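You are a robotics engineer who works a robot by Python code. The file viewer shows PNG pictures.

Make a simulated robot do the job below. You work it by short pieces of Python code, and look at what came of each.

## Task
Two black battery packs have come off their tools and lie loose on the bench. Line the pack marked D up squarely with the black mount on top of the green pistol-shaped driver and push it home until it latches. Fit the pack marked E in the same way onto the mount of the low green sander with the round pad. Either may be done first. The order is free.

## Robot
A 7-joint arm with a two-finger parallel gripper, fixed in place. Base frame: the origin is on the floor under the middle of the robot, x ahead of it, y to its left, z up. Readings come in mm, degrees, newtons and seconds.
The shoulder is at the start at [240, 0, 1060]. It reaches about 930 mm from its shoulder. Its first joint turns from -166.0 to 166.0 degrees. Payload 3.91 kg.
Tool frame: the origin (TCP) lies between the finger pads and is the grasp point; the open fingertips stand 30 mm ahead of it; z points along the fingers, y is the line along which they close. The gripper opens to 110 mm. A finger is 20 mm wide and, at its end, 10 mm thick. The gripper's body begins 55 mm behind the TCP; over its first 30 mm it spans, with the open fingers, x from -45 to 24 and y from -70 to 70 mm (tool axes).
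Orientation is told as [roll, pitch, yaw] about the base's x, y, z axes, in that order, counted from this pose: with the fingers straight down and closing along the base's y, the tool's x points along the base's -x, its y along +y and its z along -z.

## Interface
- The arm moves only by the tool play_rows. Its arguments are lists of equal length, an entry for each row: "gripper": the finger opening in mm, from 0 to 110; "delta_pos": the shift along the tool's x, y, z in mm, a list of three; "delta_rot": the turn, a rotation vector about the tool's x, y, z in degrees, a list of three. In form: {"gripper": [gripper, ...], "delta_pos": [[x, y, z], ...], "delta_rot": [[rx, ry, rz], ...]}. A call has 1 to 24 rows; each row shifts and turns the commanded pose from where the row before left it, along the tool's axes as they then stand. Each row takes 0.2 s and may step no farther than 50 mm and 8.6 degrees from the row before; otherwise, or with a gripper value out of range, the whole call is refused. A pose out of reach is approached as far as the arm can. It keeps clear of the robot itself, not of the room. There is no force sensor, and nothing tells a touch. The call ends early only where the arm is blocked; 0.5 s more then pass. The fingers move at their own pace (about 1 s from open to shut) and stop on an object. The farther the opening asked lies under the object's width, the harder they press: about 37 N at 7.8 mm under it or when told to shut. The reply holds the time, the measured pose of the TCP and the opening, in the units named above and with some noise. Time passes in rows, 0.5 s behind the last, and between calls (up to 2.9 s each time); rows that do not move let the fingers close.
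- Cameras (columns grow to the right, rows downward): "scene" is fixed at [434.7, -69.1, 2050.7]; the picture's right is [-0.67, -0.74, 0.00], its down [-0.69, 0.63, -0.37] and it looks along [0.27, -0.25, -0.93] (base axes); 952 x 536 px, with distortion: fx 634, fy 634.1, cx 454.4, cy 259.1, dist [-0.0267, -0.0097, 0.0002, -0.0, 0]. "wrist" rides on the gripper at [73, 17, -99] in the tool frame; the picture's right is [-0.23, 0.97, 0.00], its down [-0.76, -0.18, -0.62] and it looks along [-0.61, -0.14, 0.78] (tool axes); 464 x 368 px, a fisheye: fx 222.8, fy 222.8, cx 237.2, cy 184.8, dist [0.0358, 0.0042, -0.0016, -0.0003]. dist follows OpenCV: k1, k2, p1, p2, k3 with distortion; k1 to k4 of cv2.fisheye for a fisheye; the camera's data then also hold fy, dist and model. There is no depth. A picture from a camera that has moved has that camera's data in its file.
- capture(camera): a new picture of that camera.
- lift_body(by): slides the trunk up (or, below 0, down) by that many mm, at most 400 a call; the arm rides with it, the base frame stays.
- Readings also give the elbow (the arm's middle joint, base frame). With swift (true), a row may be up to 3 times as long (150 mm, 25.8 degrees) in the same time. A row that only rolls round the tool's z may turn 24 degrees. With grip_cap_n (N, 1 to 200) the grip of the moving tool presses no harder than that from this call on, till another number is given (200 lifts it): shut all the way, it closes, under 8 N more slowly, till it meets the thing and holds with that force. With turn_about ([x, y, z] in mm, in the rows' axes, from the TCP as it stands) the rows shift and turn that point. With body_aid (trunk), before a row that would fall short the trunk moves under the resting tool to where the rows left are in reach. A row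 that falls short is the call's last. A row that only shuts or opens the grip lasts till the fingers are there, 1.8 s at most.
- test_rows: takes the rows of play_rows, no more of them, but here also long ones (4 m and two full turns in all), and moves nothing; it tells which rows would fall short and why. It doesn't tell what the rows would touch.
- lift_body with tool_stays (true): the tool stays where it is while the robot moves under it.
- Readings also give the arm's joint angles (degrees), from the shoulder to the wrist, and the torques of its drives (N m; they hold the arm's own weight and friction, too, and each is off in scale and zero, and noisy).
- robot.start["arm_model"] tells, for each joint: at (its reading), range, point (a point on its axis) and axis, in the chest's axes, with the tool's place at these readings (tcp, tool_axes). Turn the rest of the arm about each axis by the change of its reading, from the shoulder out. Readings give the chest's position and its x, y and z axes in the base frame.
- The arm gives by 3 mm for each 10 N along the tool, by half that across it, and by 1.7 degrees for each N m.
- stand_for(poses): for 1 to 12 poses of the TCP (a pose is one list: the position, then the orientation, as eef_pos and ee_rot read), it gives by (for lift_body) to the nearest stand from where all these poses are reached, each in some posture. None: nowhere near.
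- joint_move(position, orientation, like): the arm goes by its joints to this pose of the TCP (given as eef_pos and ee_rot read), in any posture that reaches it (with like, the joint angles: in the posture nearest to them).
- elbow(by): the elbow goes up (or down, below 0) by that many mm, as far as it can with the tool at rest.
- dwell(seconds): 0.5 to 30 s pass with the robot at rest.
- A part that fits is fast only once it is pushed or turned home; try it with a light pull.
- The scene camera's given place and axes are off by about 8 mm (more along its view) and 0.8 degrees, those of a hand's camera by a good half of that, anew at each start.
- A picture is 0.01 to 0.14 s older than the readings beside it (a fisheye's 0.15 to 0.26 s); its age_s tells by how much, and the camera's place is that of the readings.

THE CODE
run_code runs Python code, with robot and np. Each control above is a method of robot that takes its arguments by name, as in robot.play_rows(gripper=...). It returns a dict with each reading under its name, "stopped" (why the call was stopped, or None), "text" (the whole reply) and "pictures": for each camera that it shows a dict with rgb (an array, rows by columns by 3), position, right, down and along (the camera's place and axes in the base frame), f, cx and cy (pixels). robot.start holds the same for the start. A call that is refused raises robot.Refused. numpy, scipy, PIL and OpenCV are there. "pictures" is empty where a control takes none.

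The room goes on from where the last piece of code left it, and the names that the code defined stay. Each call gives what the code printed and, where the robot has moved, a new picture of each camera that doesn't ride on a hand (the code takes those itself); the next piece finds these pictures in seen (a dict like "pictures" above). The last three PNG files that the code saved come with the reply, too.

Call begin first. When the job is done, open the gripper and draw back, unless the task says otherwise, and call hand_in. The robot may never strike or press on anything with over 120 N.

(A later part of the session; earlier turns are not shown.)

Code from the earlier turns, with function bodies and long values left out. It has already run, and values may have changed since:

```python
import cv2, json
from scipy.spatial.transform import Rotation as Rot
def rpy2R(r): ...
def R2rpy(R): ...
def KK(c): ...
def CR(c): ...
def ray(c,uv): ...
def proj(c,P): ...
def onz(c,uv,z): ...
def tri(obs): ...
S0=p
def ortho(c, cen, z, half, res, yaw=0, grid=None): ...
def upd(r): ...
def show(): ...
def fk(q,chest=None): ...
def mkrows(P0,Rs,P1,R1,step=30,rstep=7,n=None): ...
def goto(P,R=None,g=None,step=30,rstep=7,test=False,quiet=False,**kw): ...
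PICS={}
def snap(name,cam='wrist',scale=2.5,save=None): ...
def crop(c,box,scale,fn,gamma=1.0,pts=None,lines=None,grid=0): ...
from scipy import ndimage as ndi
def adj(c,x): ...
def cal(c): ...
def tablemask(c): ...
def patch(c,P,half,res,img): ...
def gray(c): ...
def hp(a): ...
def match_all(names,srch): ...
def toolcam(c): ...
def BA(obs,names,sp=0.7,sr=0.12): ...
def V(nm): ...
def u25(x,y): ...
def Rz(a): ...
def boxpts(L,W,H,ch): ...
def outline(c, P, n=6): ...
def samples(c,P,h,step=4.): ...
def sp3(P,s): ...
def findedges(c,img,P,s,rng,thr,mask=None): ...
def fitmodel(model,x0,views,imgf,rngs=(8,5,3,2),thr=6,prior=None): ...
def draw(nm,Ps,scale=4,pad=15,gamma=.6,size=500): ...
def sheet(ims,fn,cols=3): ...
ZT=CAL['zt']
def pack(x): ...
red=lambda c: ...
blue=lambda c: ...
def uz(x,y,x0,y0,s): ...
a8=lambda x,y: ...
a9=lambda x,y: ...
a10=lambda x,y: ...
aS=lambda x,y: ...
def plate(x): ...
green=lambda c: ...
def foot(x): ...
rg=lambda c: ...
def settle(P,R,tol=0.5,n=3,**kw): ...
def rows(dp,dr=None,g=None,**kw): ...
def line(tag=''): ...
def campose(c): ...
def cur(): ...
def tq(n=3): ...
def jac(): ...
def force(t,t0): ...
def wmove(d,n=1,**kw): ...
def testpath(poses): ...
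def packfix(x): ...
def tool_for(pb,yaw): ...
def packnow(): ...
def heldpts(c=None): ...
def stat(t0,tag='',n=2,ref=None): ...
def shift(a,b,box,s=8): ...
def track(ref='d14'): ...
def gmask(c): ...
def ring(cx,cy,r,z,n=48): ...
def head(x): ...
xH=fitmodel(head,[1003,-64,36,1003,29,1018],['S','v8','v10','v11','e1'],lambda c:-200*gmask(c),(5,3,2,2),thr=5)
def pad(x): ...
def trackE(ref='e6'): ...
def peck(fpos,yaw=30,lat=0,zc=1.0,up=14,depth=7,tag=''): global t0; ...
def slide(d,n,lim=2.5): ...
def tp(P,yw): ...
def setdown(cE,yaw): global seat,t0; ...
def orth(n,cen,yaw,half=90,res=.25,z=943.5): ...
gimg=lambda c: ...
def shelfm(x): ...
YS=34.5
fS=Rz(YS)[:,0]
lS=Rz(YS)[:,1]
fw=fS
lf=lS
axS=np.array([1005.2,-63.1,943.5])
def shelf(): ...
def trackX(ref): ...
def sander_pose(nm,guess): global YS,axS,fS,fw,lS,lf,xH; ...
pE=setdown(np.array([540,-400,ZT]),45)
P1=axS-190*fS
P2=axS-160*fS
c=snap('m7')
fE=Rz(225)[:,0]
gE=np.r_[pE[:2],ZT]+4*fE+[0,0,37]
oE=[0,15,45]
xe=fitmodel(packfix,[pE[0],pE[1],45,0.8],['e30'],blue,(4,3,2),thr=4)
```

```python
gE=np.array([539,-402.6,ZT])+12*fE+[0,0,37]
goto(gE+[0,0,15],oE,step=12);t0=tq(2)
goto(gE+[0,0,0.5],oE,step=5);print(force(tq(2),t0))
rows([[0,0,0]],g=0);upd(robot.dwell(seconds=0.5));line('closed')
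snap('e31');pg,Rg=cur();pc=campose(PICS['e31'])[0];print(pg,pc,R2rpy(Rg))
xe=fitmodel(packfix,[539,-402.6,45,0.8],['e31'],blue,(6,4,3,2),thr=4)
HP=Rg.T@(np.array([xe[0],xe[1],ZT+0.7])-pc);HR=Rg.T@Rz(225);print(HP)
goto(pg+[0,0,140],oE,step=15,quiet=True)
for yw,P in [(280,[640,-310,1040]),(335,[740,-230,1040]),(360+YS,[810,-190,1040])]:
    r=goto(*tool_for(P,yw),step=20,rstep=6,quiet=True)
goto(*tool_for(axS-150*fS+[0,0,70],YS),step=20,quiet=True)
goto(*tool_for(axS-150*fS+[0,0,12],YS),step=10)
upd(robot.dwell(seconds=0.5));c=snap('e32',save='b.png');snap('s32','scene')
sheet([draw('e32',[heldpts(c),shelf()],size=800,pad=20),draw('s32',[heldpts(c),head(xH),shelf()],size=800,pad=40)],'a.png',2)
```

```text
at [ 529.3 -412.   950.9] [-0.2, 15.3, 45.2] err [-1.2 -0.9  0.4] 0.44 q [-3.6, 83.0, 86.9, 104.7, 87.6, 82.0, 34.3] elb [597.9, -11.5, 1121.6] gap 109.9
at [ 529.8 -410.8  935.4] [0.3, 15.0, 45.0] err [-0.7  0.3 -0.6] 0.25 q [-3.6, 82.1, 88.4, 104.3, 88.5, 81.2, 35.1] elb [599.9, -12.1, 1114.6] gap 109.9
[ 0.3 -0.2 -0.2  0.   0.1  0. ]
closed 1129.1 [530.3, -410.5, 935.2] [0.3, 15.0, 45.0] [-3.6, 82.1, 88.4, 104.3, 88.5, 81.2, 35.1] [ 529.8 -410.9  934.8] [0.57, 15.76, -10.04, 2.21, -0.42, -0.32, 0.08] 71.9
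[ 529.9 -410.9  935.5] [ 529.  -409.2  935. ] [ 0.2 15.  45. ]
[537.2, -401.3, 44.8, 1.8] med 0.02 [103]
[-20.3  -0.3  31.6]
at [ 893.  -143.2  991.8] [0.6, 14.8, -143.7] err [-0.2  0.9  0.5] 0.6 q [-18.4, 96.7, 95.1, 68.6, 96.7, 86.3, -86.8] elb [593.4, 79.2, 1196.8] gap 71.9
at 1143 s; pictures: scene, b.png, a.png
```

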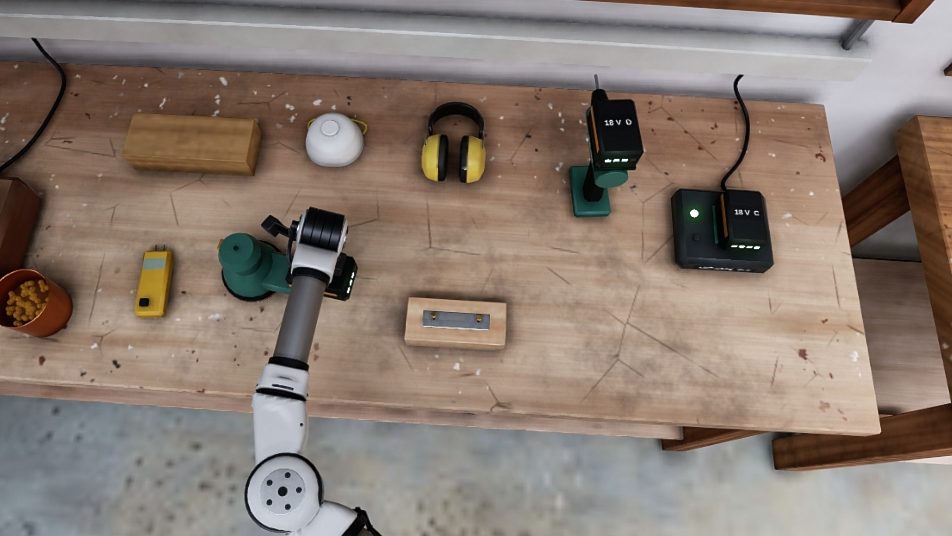

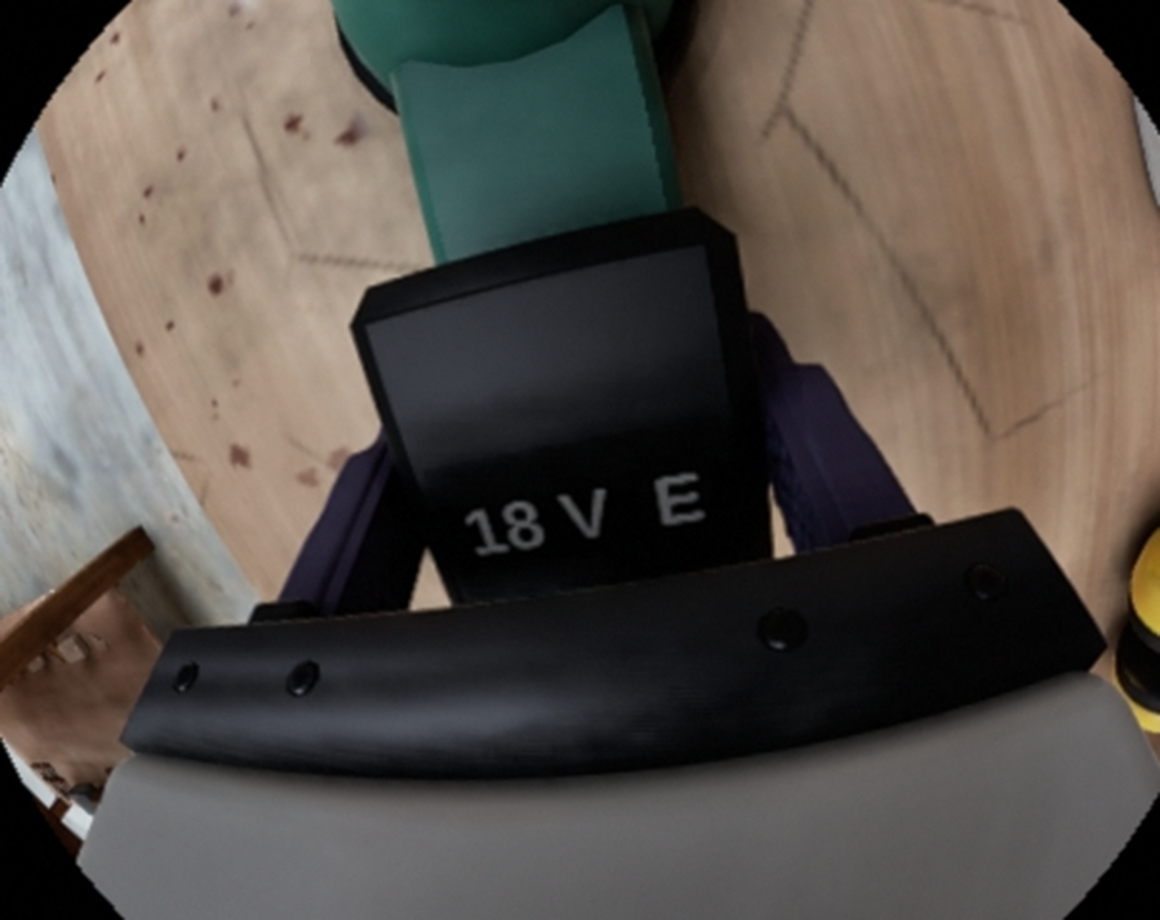

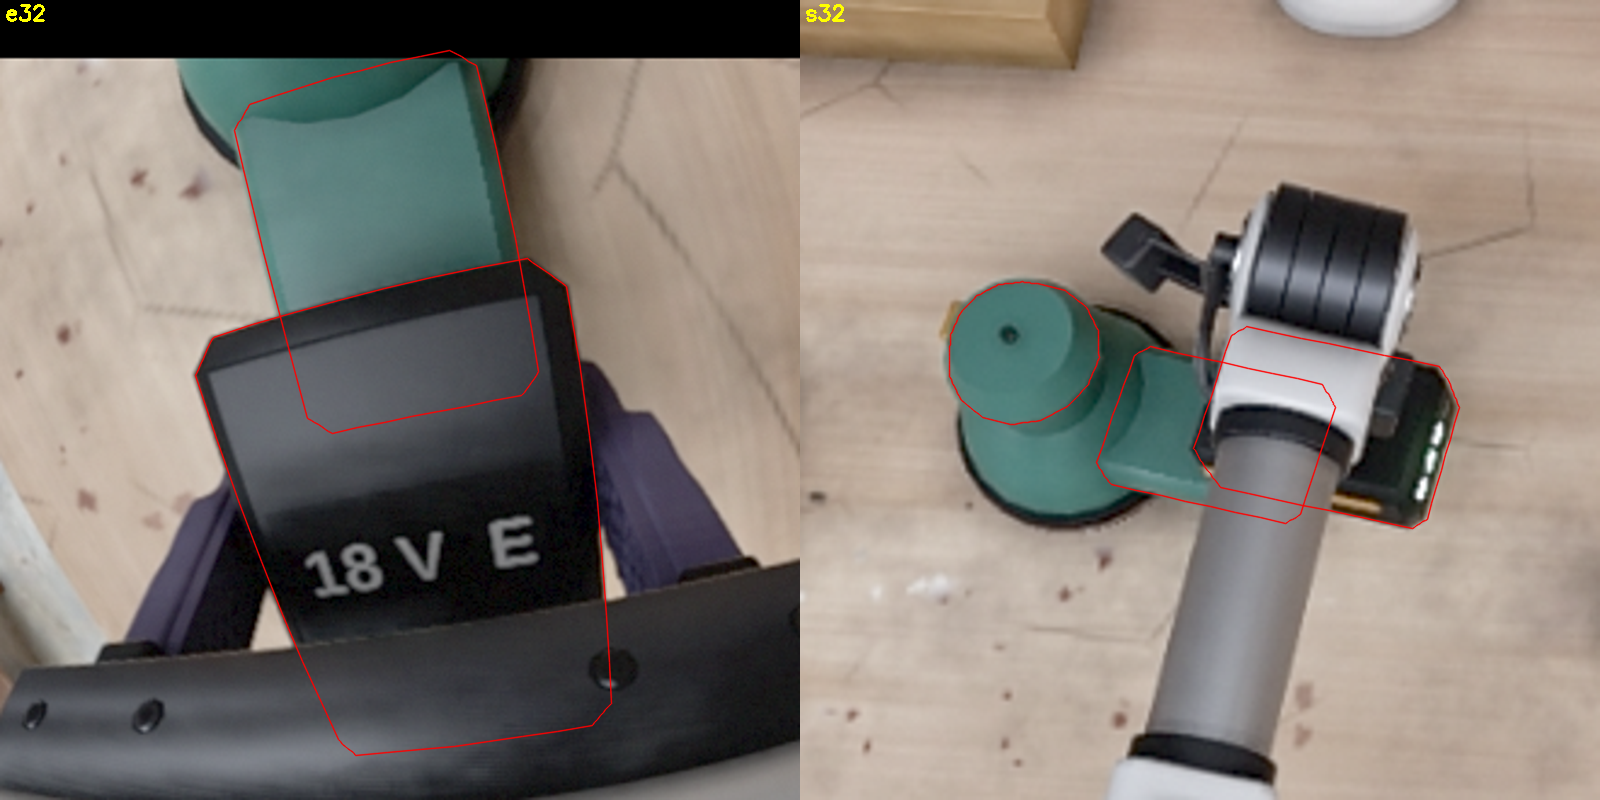

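```python
import io,contextlib
def rel():
    c=snap('tmp')
    x0=np.r_[axS[:2],YS,135,72,26,6.3,943.3]
    with contextlib.redirect_stdout(io.StringIO()):
        x=fitmodel(shelfm,x0,['tmp'],gimg,(4,3,2),thr=8,prior=np.array([1,1,2,.02,.02,.02,.02,.02]))
    p,R=campose(c);pb=p+R@HP;d=Rz(x[2]).T@(pb-np.r_[x[:2],943.5]);yw=Rot.from_matrix(R@HR).as_euler('xyz',degrees=True)[2]
    return round(d[1],1),round(yw-x[2],1),round(x[2],1)
print(rel())
def peck2(fpos,lat=0,depth=2.5,up=9,zc=1.0):
    global t0
    P=axS+fpos*fS+lat*lS
    p=packnow()[0];wmove([0,0,axS[2]+up-p[2]],2)
    goto(*tool_for(P+[0,0,up],YS),step=4,quiet=True);t0=tq(2)
    z=packnow()[0][2]-axS[2]
    wmove([0,0,zc-z-depth],8);t=tq(2);f1=force(t,t0);p=packnow()[0]-axS;r=rel()
    wmove([0,0,depth+3.5],3);f=force(tq(2),t0)
    print(fpos,'at',np.array([p@fS,p@lS,p[2]]),'F',np.array([f1[:3]@fS,f1[:3]@lS,f1[2]]),'rel',r,'pull',np.array([f[:3]@fS,f[:3]@lS,f[2]]))
    return f[2]<-2.2
for fp in np.arange(-146,-120,2.5):
    if peck2(fp): print('CAUGHT');break
```

```text
(np.float64(-2.0), np.float64(1.2), np.float64(35.1))
-146.0 at [-145.7    1.     0.7] F [ 0.8 -0.5  4.7] rel (np.float64(-2.4), np.float64(1.8), np.float64(33.9)) pull [0.1 0.5 0.4]
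-143.5 at [-143.6    0.4    0. ] F [ 2.4 -0.1  6.6] rel (np.float64(-0.2), np.float64(-0.2), np.float64(35.8)) pull [ 0.2 -0.6  0.1]
-141.0 at [-139.4    1.7    0.1] F [ 2.3 -0.6  6.1] rel (np.float64(1.1), np.float64(-0.9), np.float64(36.4)) pull [ 0.2 -0.4 -0.7]
-138.5 at [-138.     0.7    0.3] F [ 0.9 -0.2  7.6] rel (np.float64(-1.8), np.float64(0.6), np.float64(34.9)) pull [ 0.4 -0.2 -0.1]
-136.0 at [-136.6    0.     1. ] F [ 0.1 -0.   6.5] rel (np.float64(-4.1), np.float64(2.0), np.float64(33.7)) pull [-0.3  0.6 -0.2]
-133.5 at [-134.2    1.5    0.6] F [0.4 0.4 6.7] rel (np.float64(-3.1), np.float64(2.5), np.float64(33.6)) pull [-0.   0.3 -0.2]
-131.0 at [-131.     0.6    0.6] F [ 2.1 -0.2  7.9] rel (np.float64(-5.4), np.float64(3.0), np.float64(32.5)) pull [0.1 0.2 0.3]
-128.5 at [-128.4   -0.5    0.7] F [0.8 0.  6.3] rel (np.float64(-6.4), np.float64(3.3), np.float64(32.2)) pull [ 0.1 -0.3 -0. ]
-126.0 at [-124.9    0.1    1. ] F [ 1.  -0.9  7.2] rel (np.float64(-3.7), np.float64(1.6), np.float64(34.4)) pull [0.1 0.  0.1]
-123.5 at [-123.9   -0.     0.2] F [ 0.4 -0.2  6.7] rel (np.float64(-2.1), np.float64(-0.2), np.float64(35.7)) pull [-0.  -0.1 -0. ]
-121.0 at [-120.6    0.6    0.3] F [ 0.7 -0.4  6.7] rel (np.float64(-1.6), np.float64(-0.1), np.float64(35.7)) pull [0.2 0.1 0.1]
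at 1221 s; pictures: scene
```

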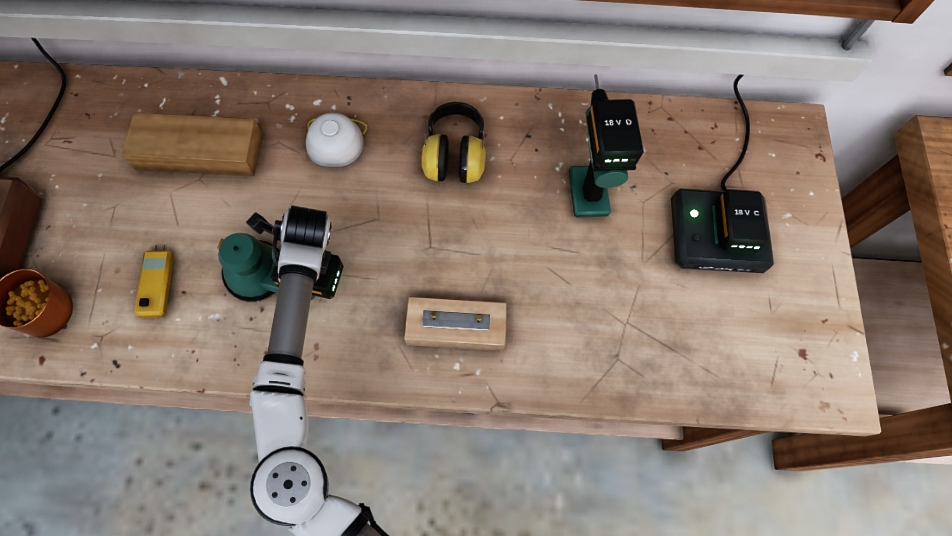

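```python
wmove([0,0,4],2);wmove(-15*fS,3);upd(robot.dwell(seconds=0.5));c=snap('e33');s=snap('s33','scene')
print(rel(),packnow()[0]-axS)
sheet([orth(n,axS-63.7*fS,YS,60,.15) for n in ['e32','e33']],'a.png',2)
sheet([orth(n,axS-63.7*fS,YS,90,.25) for n in ['s32','s33']],'b.png',2)
```

```text
(np.float64(-6.1), np.float64(2.9), np.float64(32.7)) [-109.9  -80.     8.3]
at 1224 s; pictures: scene, a.png, b.png
```

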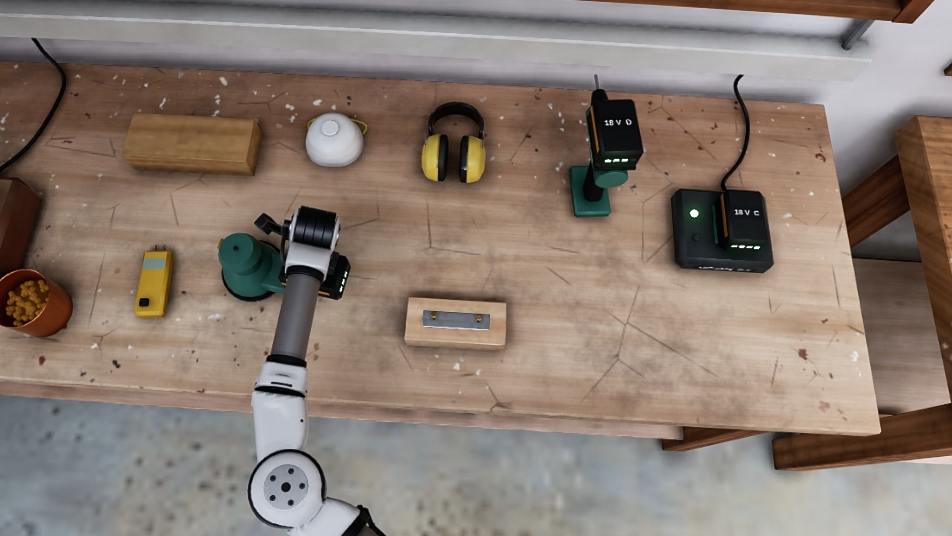

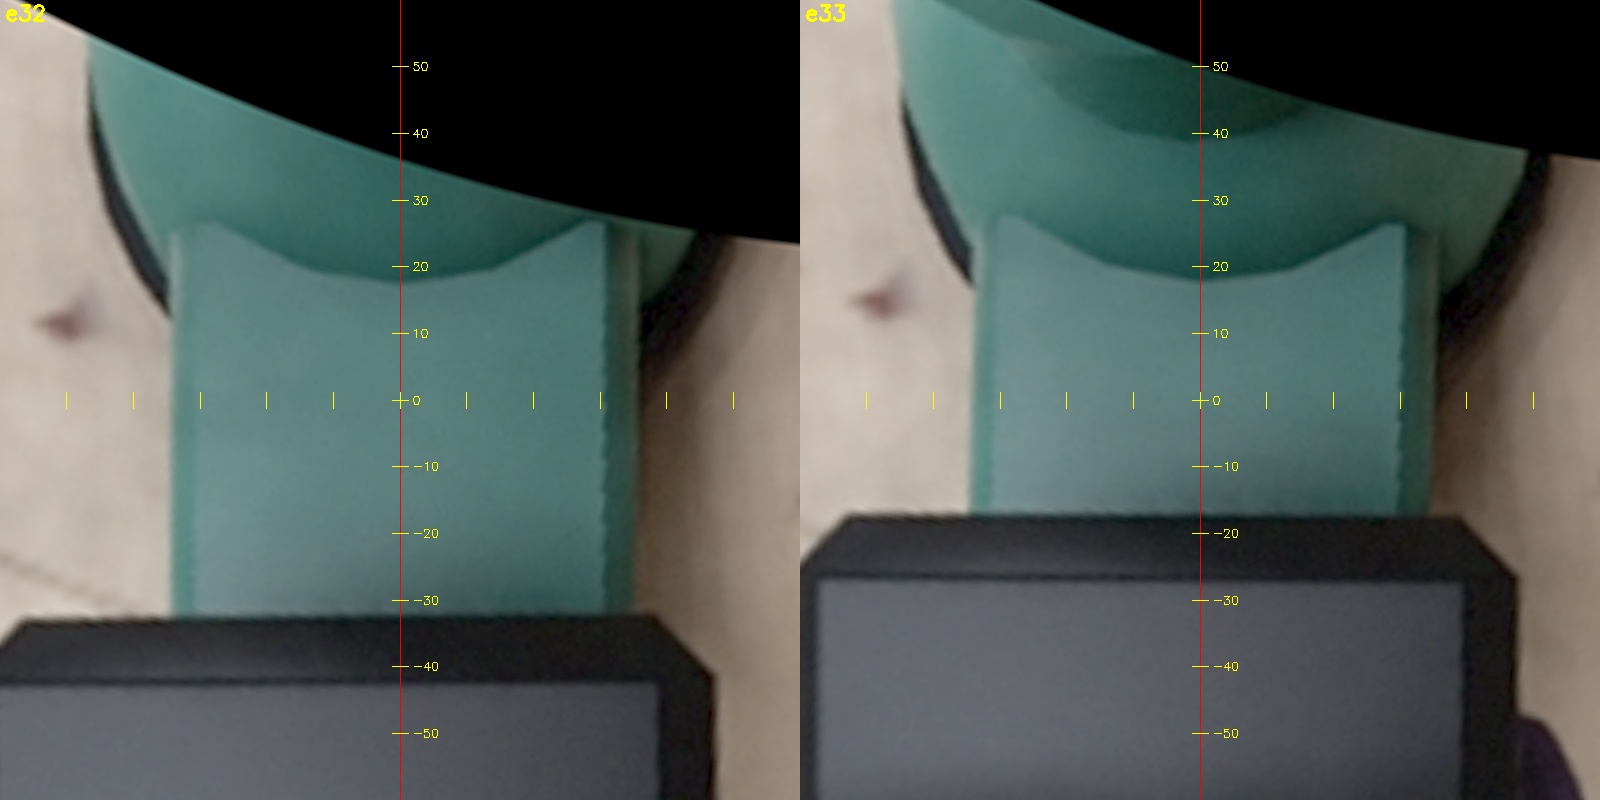

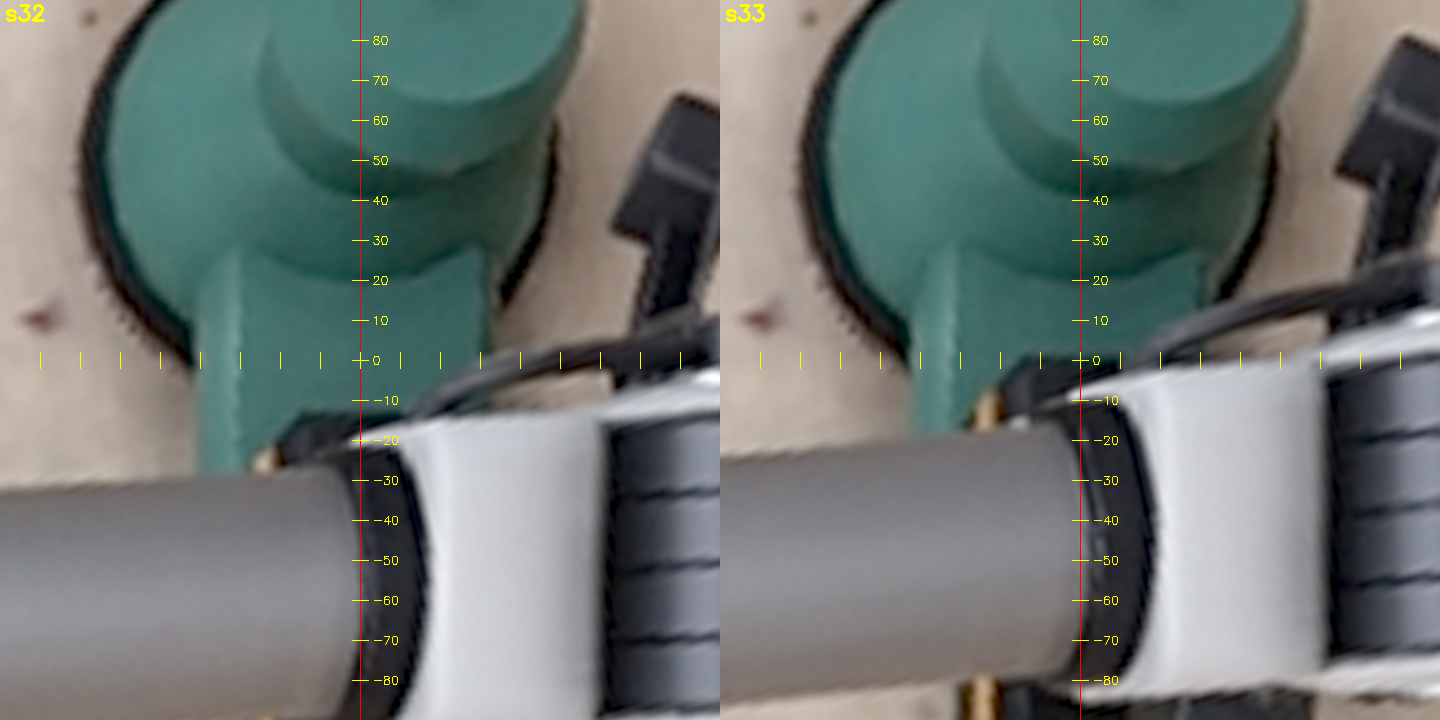

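```python
def line_shelf(nm='tmp',new=True):
    # lateral place of the shelf's right top edge, visible ahead of the pack
    if new: snap(nm)
    c=V(nm);g=gray(PICS[nm]);p,R=campose(PICS[nm]);pb=p+R@HP-axS
    front=pb@fS+55+4
    fs=np.arange(max(front,-95),-37.5,1.);ls=np.arange(-34,-26,.1)
    if len(fs)<3: return None
    P=axS+fs[:,None,None]*fS+ls[None,:,None]*lS
    u=proj(c,P.reshape(-1,3)).reshape(len(fs),len(ls),2)
    I=ndi.map_coordinates(g,[u[...,1],u[...,0]],order=1).mean(0)
    e=ls[ndi.gaussian_filter1d(I,4,order=1,mode='nearest').argmax()]+30.5
    return round(float(-np.degrees(e/-fs.mean())),2),round(float(pb@lS-e*(pb@fS)/fs.mean()),1)
print(line_shelf('e32',False),line_shelf('e33',False))
def setY(y):
    global YS,fS,lS,fw,lf
    YS=y;fS=Rz(YS)[:,0];lS=Rz(YS)[:,1];fw=fS;lf=lS
setY(YS-1.2);print(line_shelf('e33',False))
rel=lambda:line_shelf()
for fp in np.arange(-122,-99,2.0):
    if peck2(fp,depth=0.7,zc=1.2): print('CAUGHT');break
```

```text
(-0.0, -1.0) (-0.4, -3.0)
(0.7, -3.2)
-122.0 at [-122.6    0.4    1.4] F [ 0.1 -0.2  0.5] rel (-1.45, -3.2) pull [-0.1 -0.2  0.3]
-120.0 at [-121.4   -0.9    0.6] F [-0.6  0.   1.8] rel (0.11, -2.3) pull [-0.1 -0.3  0.3]
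-118.0 at [-118.   -0.    1.] F [-0.5  0.4  0.7] rel (0.35, -0.9) pull [-0.2  0.1  0.1]
-116.0 at [-115.5    0.5    1.9] F [ 0.  -0.3  0.3] rel (1.32, 0.7) pull [-0.1 -0.   0.4]
-114.0 at [-115.4   -0.7    1.1] F [-0.2  0.2  4.1] rel (-0.12, -1.9) pull [-0.4  0.2  0.1]
-112.0 at [-113.1    0.5    1.1] F [-0.1 -0.3  4.4] rel (-0.74, -1.3) pull [ 0.2 -0.5  0. ]
-110.0 at [-110.4   -0.6    1.2] F [0.1 0.2 4.1] rel (-1.28, -3.0) pull [ 0.   0.2 -0. ]
-108.0 at [-110.3    0.9    0.5] F [-1.4  2.3  1.2] rel (-0.9, -1.1) pull [ 0.5 -0.4 -0. ]
-106.0 at [-105.6    0.     1.2] F [ 1.1 -0.6  2.3] rel (0.8, -0.2) pull [ 0.7 -0.6  0.3]
-104.0 at [-103.8    0.7    0.2] F [-0.2  0.2  0. ] rel (1.36, 1.4) pull [-0.1 -0.   0.2]
-102.0 at [-102.3    0.5   -0. ] F [ 0.  -0.3  1.1] rel (0.28, 0.1) pull [-0.3  0.1 -0.5]
-100.0 at [-100.1   -1.1    1.1] F [-0.1  0.2  0.2] rel (0.72, -1.2) pull [-0.   0.1  0.5]
at 1311 s; pictures: scene
```

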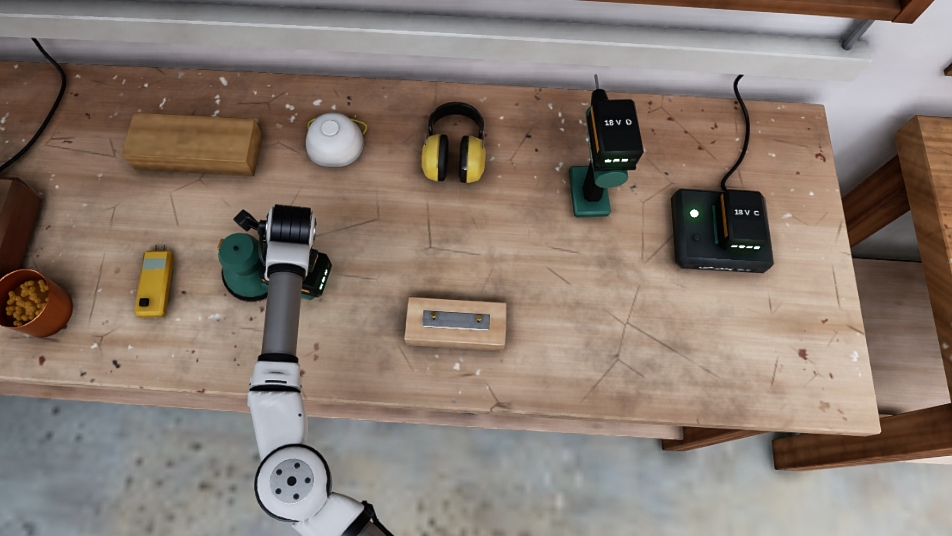

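```python
def probe(fpos,lat=0,fmax=30,up=8):
    global t0
    P=axS+fpos*fS+lat*lS
    p=packnow()[0];wmove([0,0,axS[2]+up-p[2]],2)
    goto(*tool_for(P+[0,0,up],YS),step=4,quiet=True);t0=tq(4);stat(t0,'free',1,axS)
    wmove([0,0,4.5-(packnow()[0][2]-axS[2])],3)
    for i in range(9):
        wmove([0,0,-0.8]);f=stat(t0,'down',2,axS)
        if f[2]>3: break
    print(line_shelf());n=0
    for i in range(12):
        wmove([0,0,-3]);n+=3;f=stat(t0,'push',1,axS)
        if f[2]>fmax: break
    wmove([0,0,n],6);stat(t0,'unload',2,axS)
    for i in range(4):
        wmove([0,0,1.5]);f=stat(t0,'pull',2,axS)
        if f[2]<-3: return True
    return False
print(probe(-109,0.7))
```

```text
free pack f/l/z [-109.1    1.2    8.4] rpy [-0.2 -0.2 34.5] F f/l/z [-0.2  0.3 -0.3] M [-0.07, -0.07, -0.03] gap 71.9
down pack f/l/z [-109.7    0.6    3. ] rpy [-0.3 -0.2 34.4] F f/l/z [ 0.1 -0.  -0.1] M [-0.02, -0.01, 0.0] gap 71.9
down pack f/l/z [-109.2    0.4    2.3] rpy [-0.3 -0.1 34.4] F f/l/z [ 0.1 -0.1 -0. ] M [-0.0, 0.01, 0.01] gap 71.9
down pack f/l/z [-109.7    0.9    1.7] rpy [-0.2 -0.2 34.4] F f/l/z [ 0.1 -0.   0. ] M [-0.02, 0.03, -0.02] gap 71.9
down pack f/l/z [-109.4    0.3    0.4] rpy [-0.3 -0.1 34.4] F f/l/z [0.  0.  0.3] M [-0.01, -0.01, 0.0] gap 71.9
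down pack f/l/z [-109.6    0.9    0.8] rpy [-0.1  0.  34.4] F f/l/z [1.  0.1 4.1] M [-0.0, -0.02, -0.07] gap 71.9
(0.51, 1.0)
push pack f/l/z [-109.2    0.3    0.9] rpy [ 0.1 -0.  34.3] F f/l/z [ 0.5 -0.   7.8] M [0.07, -0.09, -0.1] gap 71.9
push pack f/l/z [-108.7    0.4    0.2] rpy [ 0.1 -0.5 34.2] F f/l/z [ 1.2 -1.5 12.8] M [0.21, -0.18, -0.13] gap 71.9
push pack f/l/z [-110.5   -0.2   -1.2] rpy [ 0.1 -0.6 34.3] F f/l/z [-0.1 -0.4 16.2] M [0.14, -0.27, -0.11] gap 71.9
push pack f/l/z [-111.6    0.2   -2. ] rpy [ 0.  -1.1 34.2] F f/l/z [-0.2 -1.1 22.5] M [0.17, -0.37, -0.15] gap 71.9
push pack f/l/z [-112.     0.8   -2.1] rpy [-0.  -1.3 34.2] F f/l/z [-0.7 -0.5 25.8] M [0.27, -0.42, -0.08] gap 71.9
push pack f/l/z [-110.3    1.4   -2.8] rpy [-0.1 -1.7 34.3] F f/l/z [-2.2 -0.6 31.8] M [0.11, -0.73, -0.11] gap 71.9
unload pack f/l/z [-110.3   -0.1    0.4] rpy [ 0.2  0.1 34.2] F f/l/z [-3.1 -0.9  1.5] M [0.09, 0.01, -0.12] gap 71.9
pull pack f/l/z [-109.7    0.4    0.4] rpy [ 0.2  0.1 34.3] F f/l/z [-3.9 -0.1 -0.1] M [-0.16, -0.22, -0.11] gap 71.9
pull pack f/l/z [-109.8    0.9    0.7] rpy [ 0.1  0.1 34. ] F f/l/z [-2.2 -2.2 -3.2] M [0.17, -0.03, -0.19] gap 71.9
True
at 1334 s; pictures: scene
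```

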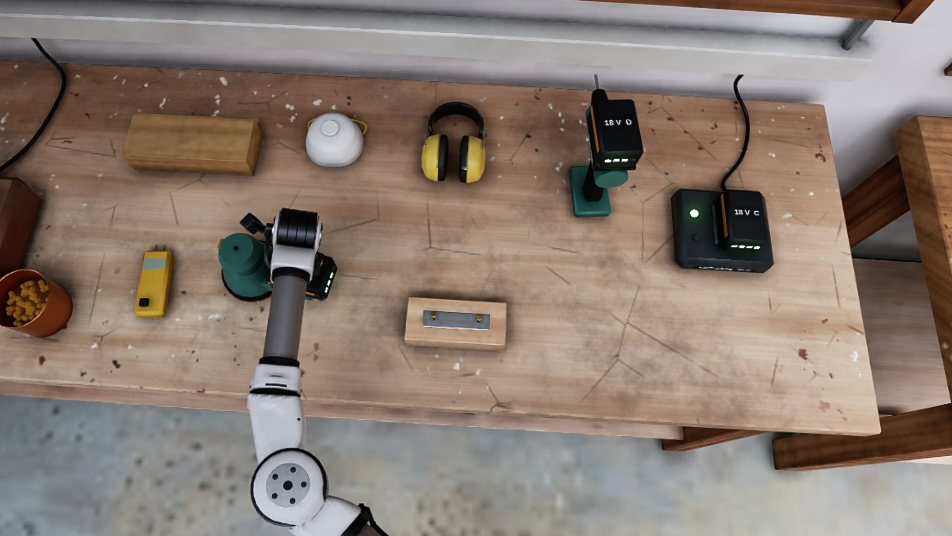

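```python
snap('e34')
def trackF(ref='e34'):
    c=snap('tmp');s=snap('tmps','scene')
    print('    sander-in-wrist',shift(PICS[ref],c,(135,5,265,75),14),'text',shift(PICS[ref],c,(185,185,285,225)),'bench',shift(PICS[ref],c,(315,15,385,120),14),'scene head',shift(S0,s,(216,228,246,262)))
wmove(-1.0*fS);stat(t0,'ease',2,axS);trackF()
for i in range(6):
    wmove([0,0,1.5]);f=stat(t0,'pull',2,axS);trackF()
    if packnow()[0][2]>axS[2]+4: break
snap('e35')
sheet([cv2.resize(PICS[n]['rgb'],(812,644),interpolation=cv2.INTER_CUBIC) for n in('e34','e35')],'a.png',2)
```

```text
ease pack f/l/z [-109.5    0.9    1. ] rpy [ 0.1  0.1 33.8] F f/l/z [ 0.  -3.1 -3. ] M [0.15, 0.01, -0.26] gap 71.9
    sander-in-wrist (-0.02, 0.0) text (-0.0, 0.0) bench (0.11, -0.3) scene head (-0.54, 0.15)
pull pack f/l/z [-109.4    0.4    1.4] rpy [ 0.1  0.1 34.4] F f/l/z [ 0.3 -0.2 -7.1] M [0.0, 0.05, -0.16] gap 71.9
    sander-in-wrist (-0.04, 0.0) text (-0.01, -0.0) bench (-0.07, 0.68) scene head (-0.51, 0.24)
pull pack f/l/z [-108.7    0.8    1.9] rpy [-0.1  0.5 34.3] F f/l/z [-0.8 -0.7 -8.4] M [-0.03, 0.26, -0.09] gap 71.9
    sander-in-wrist (-0.02, -0.0) text (-0.01, -0.0) bench (-0.33, 0.83) scene head (-0.99, 0.21)
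pull pack f/l/z [-108.4    0.2    4.3] rpy [-0.1  0.8 34.5] F f/l/z [ -0.    1.3 -11. ] M [-0.21, 0.31, -0.06] gap 71.9
    sander-in-wrist (-0.03, 0.0) text (-0.01, 0.0) bench (-0.29, 0.97) scene head (-1.3, 0.3)
at 1340 s; pictures: scene, a.png
```

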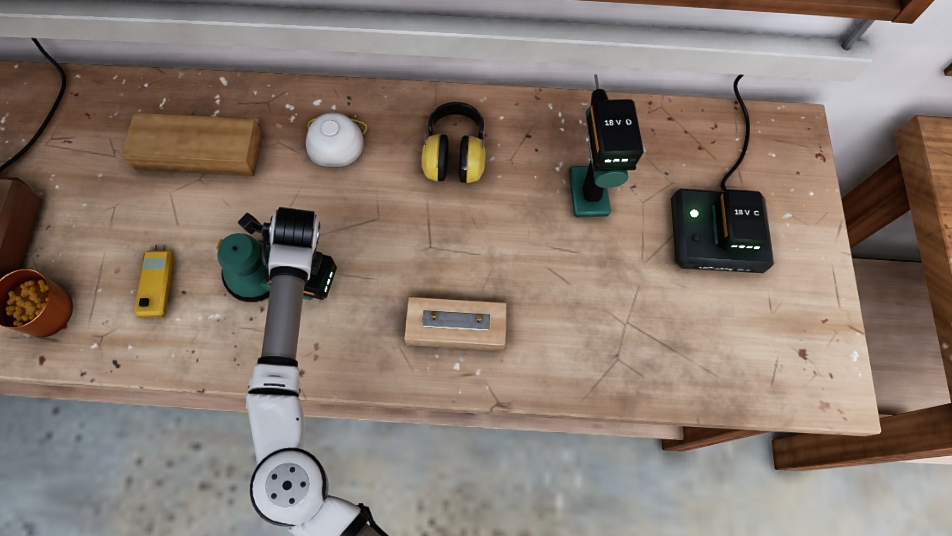

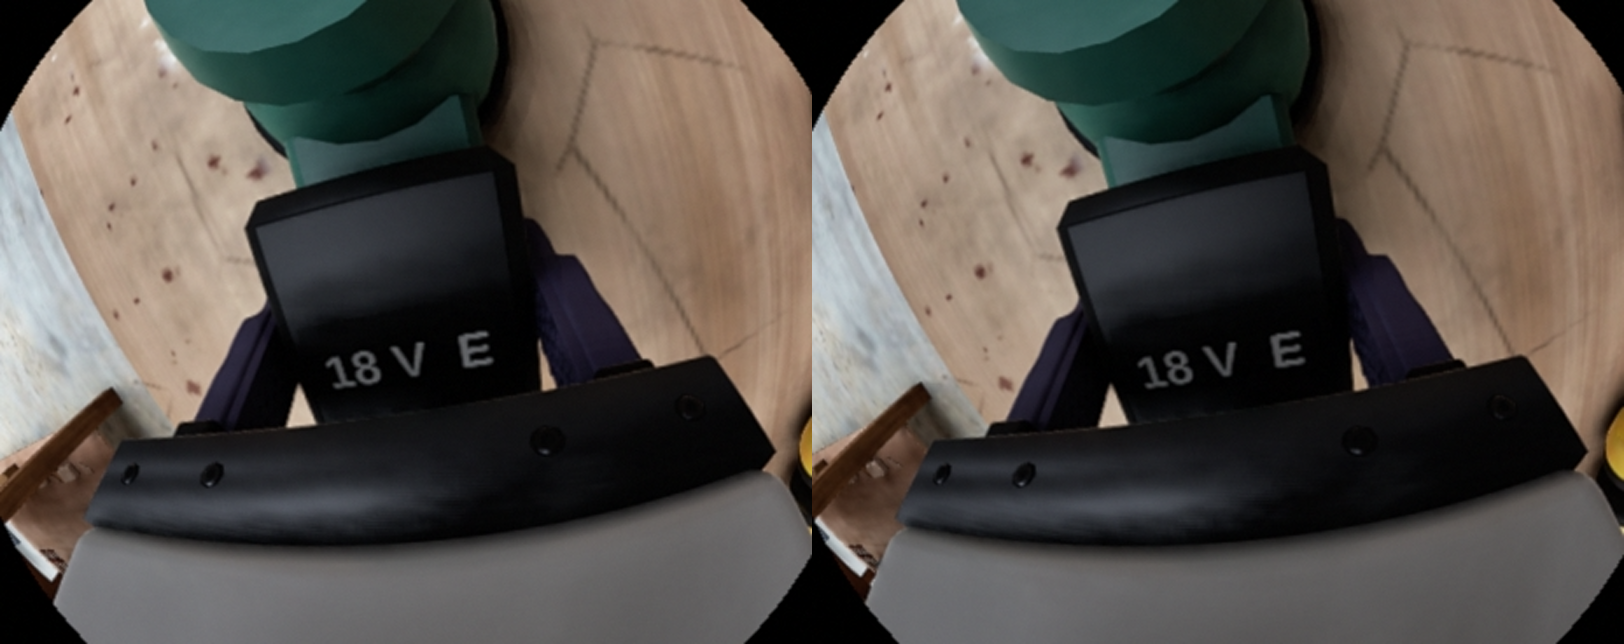

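```python
for i in range(9):
    wmove([0,0,-1.5]);f=stat(t0,'down',2,axS)
    if f[2]>1.5: break
for g in (76,84,95,110): rows([[0,0,0]],g=g)
upd(robot.dwell(seconds=0.5));line('open');trackF()
p,R=cur();goto(p+[0,0,100]-15*fS,R,step=10)
upd(robot.dwell(seconds=0.5));snap('e36',save='a.png')
```

```text
down pack f/l/z [-109.6   -0.3    2.4] rpy [ 0.1  0.4 34.5] F f/l/z [-0.9  1.5 -8.7] M [-0.08, 0.1, 0.04] gap 71.9
down pack f/l/z [-108.8   -0.2    2.1] rpy [ 0.   0.2 34.4] F f/l/z [-2.3 -0.1 -6.8] M [0.12, 0.13, -0.01] gap 71.9
down pack f/l/z [-109.4    0.3    1.6] rpy [ 0.1  0.2 34.2] F f/l/z [ 0.8 -1.7 -6.2] M [0.37, 0.29, -0.11] gap 71.9
down pack f/l/z [-108.7    0.2    1. ] rpy [ 0.   0.1 34.2] F f/l/z [ 2.2 -0.9 -1.4] M [0.08, 0.06, -0.2] gap 71.9
down pack f/l/z [-109.3    0.     0.9] rpy [ 0.   0.  34.1] F f/l/z [ 2.4 -1.5  0.4] M [0.13, 0.04, -0.22] gap 71.9
down pack f/l/z [-109.    -0.     0.5] rpy [ 0.   0.1 34.3] F f/l/z [ 1.9 -0.3  2.4] M [0.08, -0.01, -0.14] gap 71.9
open 1352.7 [924.5, -117.9, 975.9] [0.4, 15.2, -145.4] [-17.4, 95.4, 96.0, 61.1, 97.2, 83.9, -79.0] [ 924.  -118.   975.7] [-0.06, 21.37, -8.37, 0.2, 0.26, -0.38, 0.15] 109.9
    sander-in-wrist (-2.16, -3.95) text (1.21, 1.94) bench (1.59, 0.18) scene head (-0.42, 0.1)
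at [ 912.5 -126.1 1076.8] [0.4, 15.2, -145.4] err [0.7 0.5 0.5] 0.04 q [-16.9, 103.1, 91.7, 60.5, 92.5, 91.4, -77.8] elb [585.8, 65.7, 1235.5] gap 109.9
at 1356 s; pictures: scene, a.png
```

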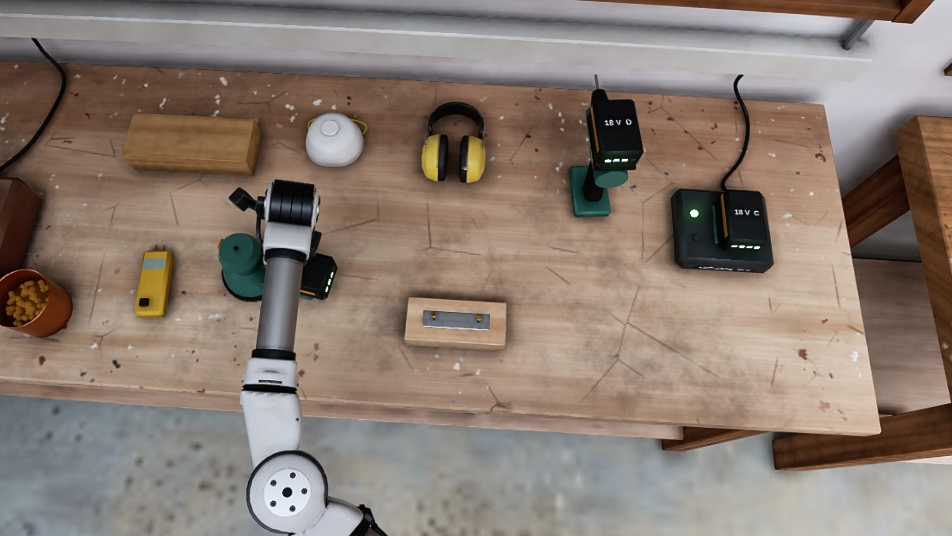

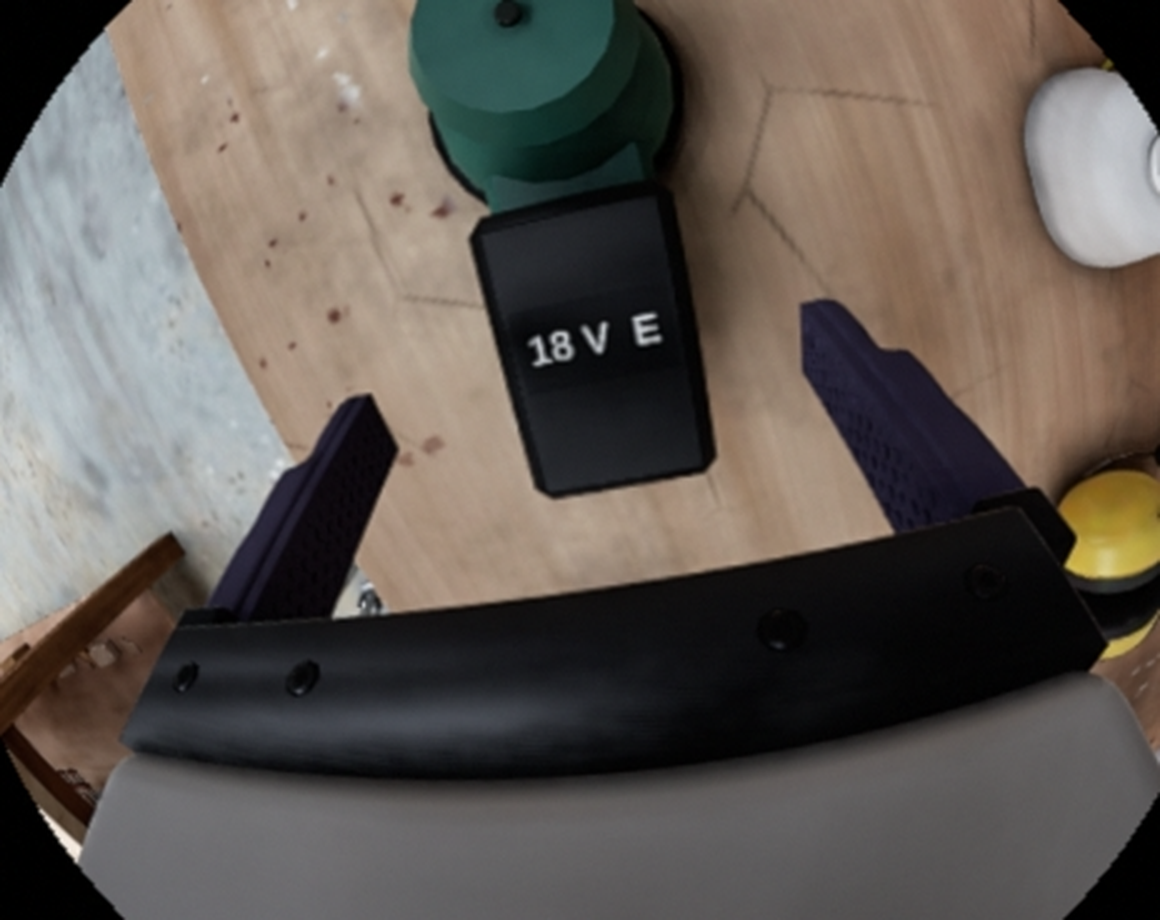

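```python
goto([700,-220,1180],[0,0,170],step=25,rstep=6)
goto([480,-330,1230],[0,0,100],step=25,rstep=6)
goto([330,-370,1250],[0,0,40],step=25,rstep=6)
upd(robot.dwell(seconds=3));s=snap('end','scene')
for n,b in dict(meter=(130,240,180,322),box=(118,108,268,180),mask=(300,108,372,172),muffs=(416,98,492,186),charger=(668,185,778,275),driver_foot=(563,160,582,220),sander_head=(216,228,246,262),block=(402,294,470,330),pot=(2,265,76,340)).items(): print(n,shift(S0,s,b))
sheet([crop(s,(200,200,360,340),5,None,0.7),crop(s,(530,70,690,210),5,None,0.7)],'a.png',2)
```

```text
at [ 699.7 -221.  1180.6] [-0.1, 0.1, 169.7] err [-0.3 -1.   0.6] 0.35 q [-22.6, 108.3, 74.2, 90.4, 71.1, 104.8, -62.5] elb [567.6, 98.8, 1278.5] gap 109.9
at [ 479.6 -331.4 1230.1] [0.1, 0.2, 100.0] err [-0.4 -1.4  0.1] 0.18 q [-3.8, 110.2, 62.2, 105.3, 61.6, 109.2, -31.5] elb [574.1, -7.2, 1298.5] gap 109.9
at [ 330.5 -369.5 1248.6] [0.1, -0.4, 39.9] err [ 0.5  0.5 -1.4] 0.42 q [16.1, 112.0, 58.3, 107.4, 57.5, 111.1, 4.1] elb [543.7, -119.1, 1309.0] gap 109.9
meter (0.05, 0.01)
box (0.04, -0.02)
mask (-0.1, 0.01)
muffs (-0.0, 0.03)
charger (-0.0, -0.0)
driver_foot (0.12, -0.55)
sander_head (-0.46, 0.02)
block (-0.14, 0.04)
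pot (0.0, 0.0)
at 1367 s; pictures: scene, a.png
```

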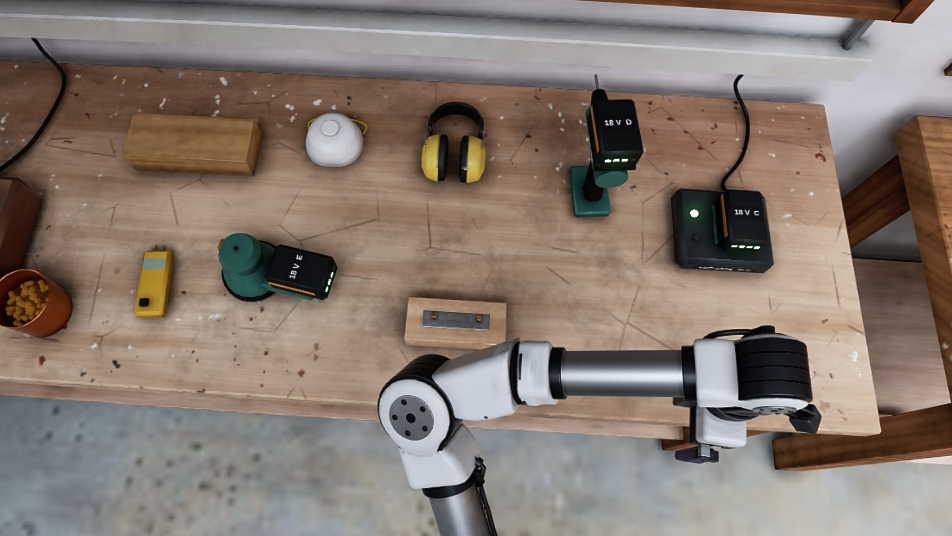

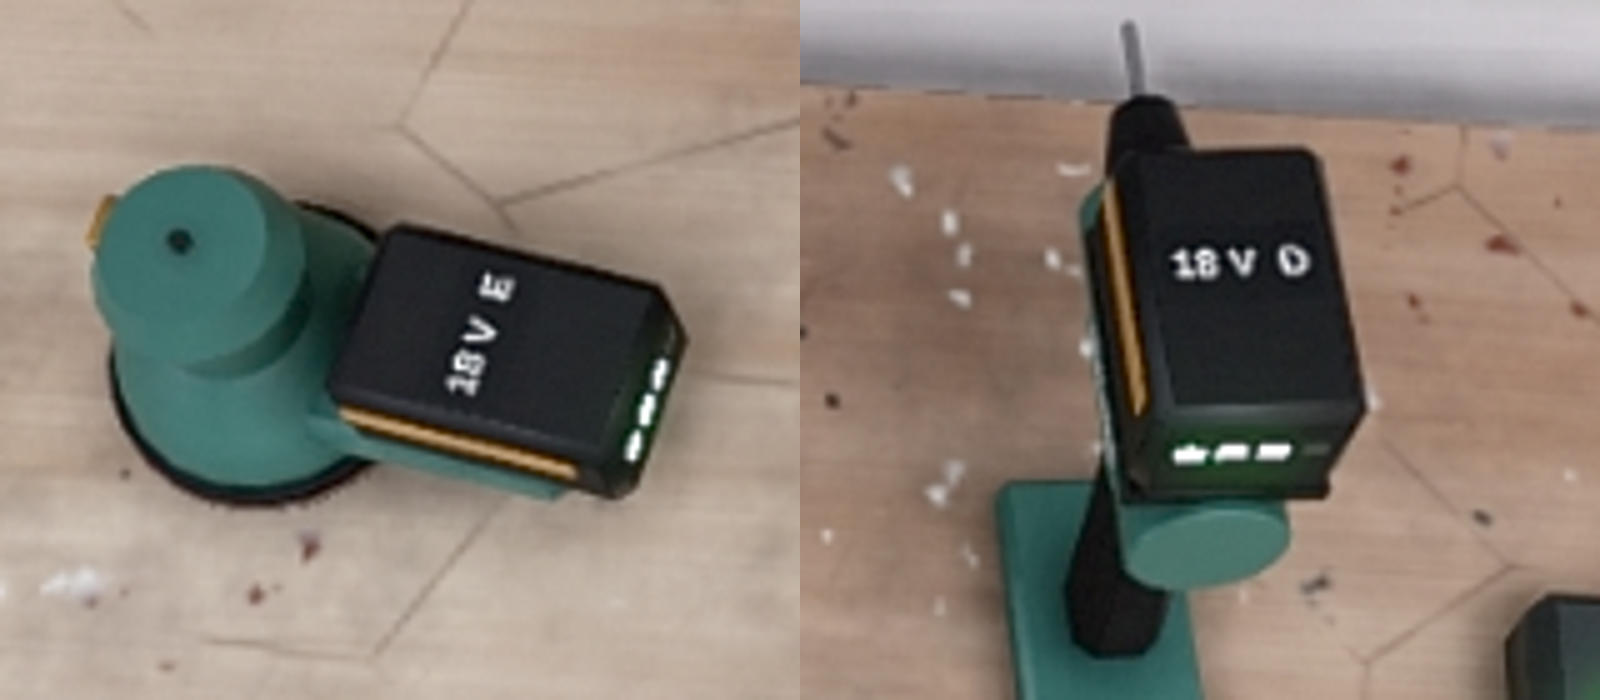

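```python
r = robot.capture(camera="scene")
print(r["text"][:800])
from PIL import Image
im = Image.fromarray(r["pictures"]["scene"]["rgb"])
im.resize((im.width*2, im.height*2), Image.LANCZOS).save("final_check.png")
```

```text
taken
at 1367 s; pictures: final_check.png
```

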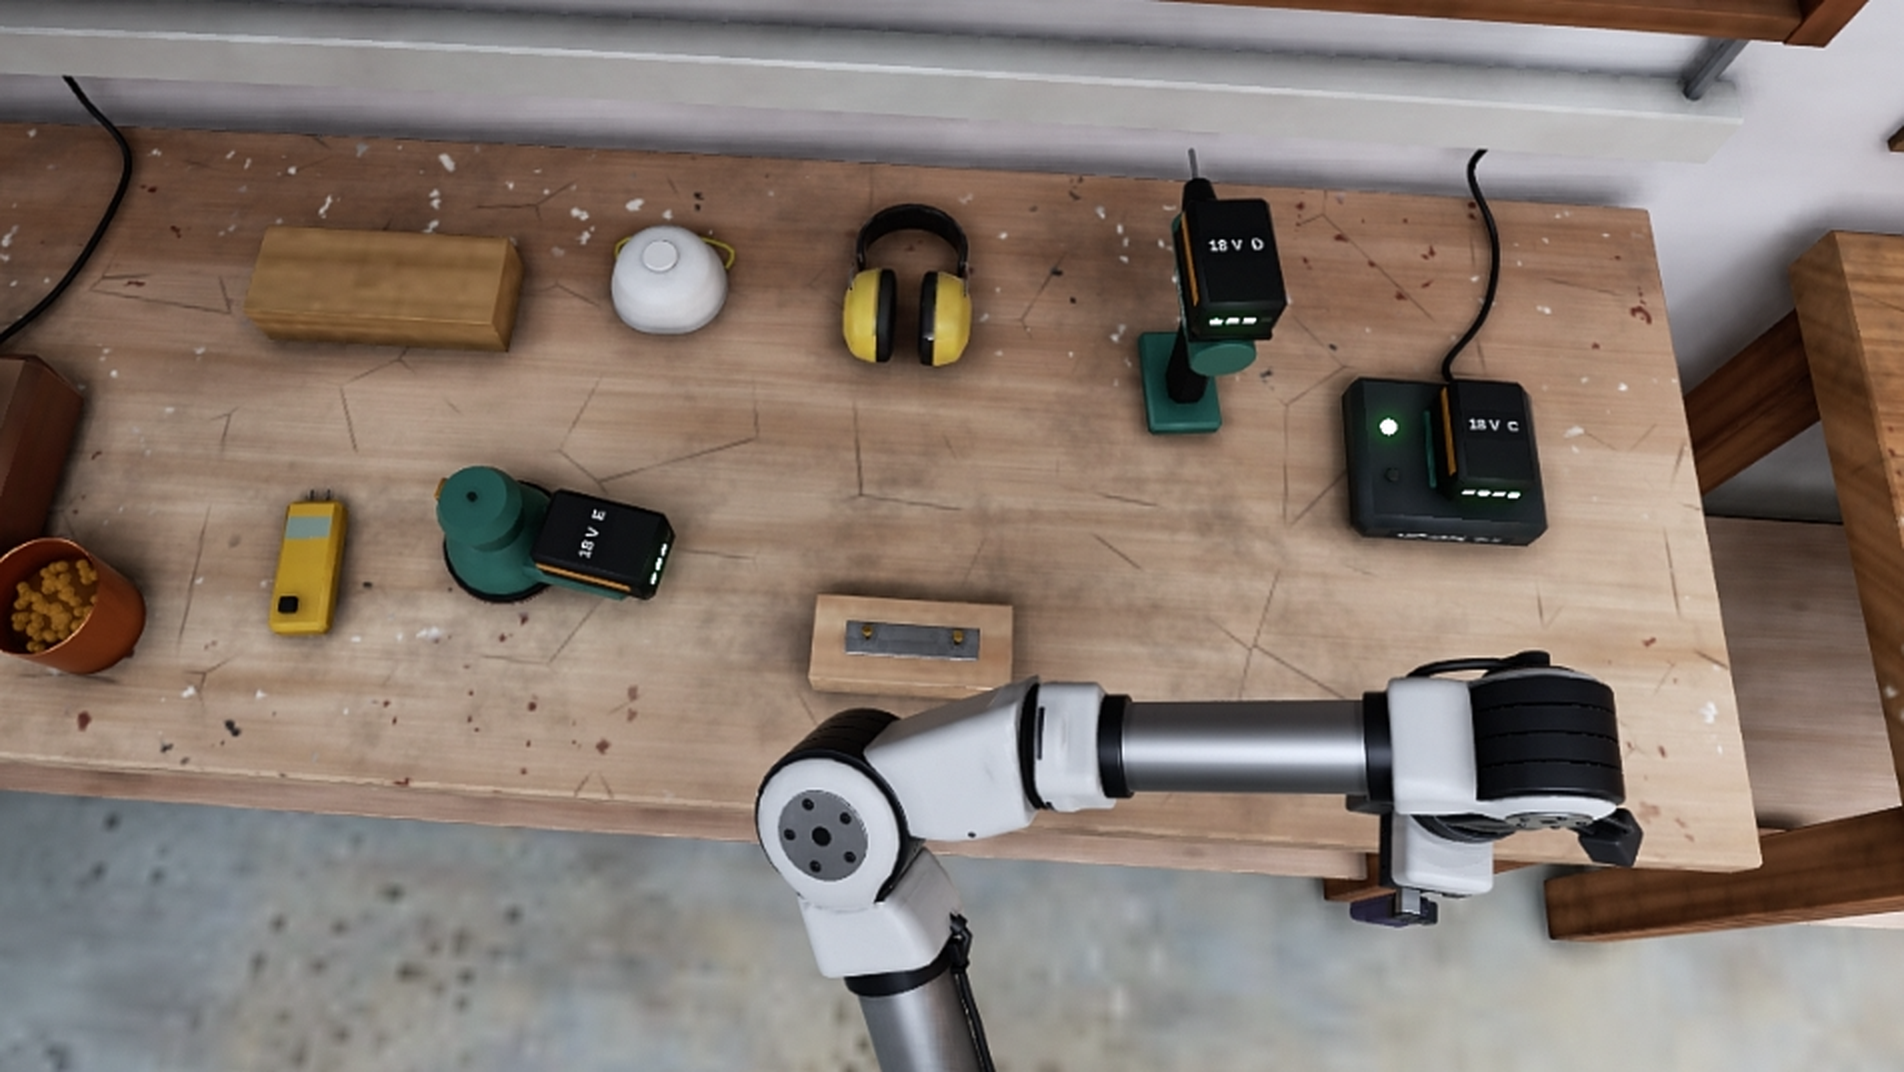

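Request:
hand_in()

```text
Handed in.
```

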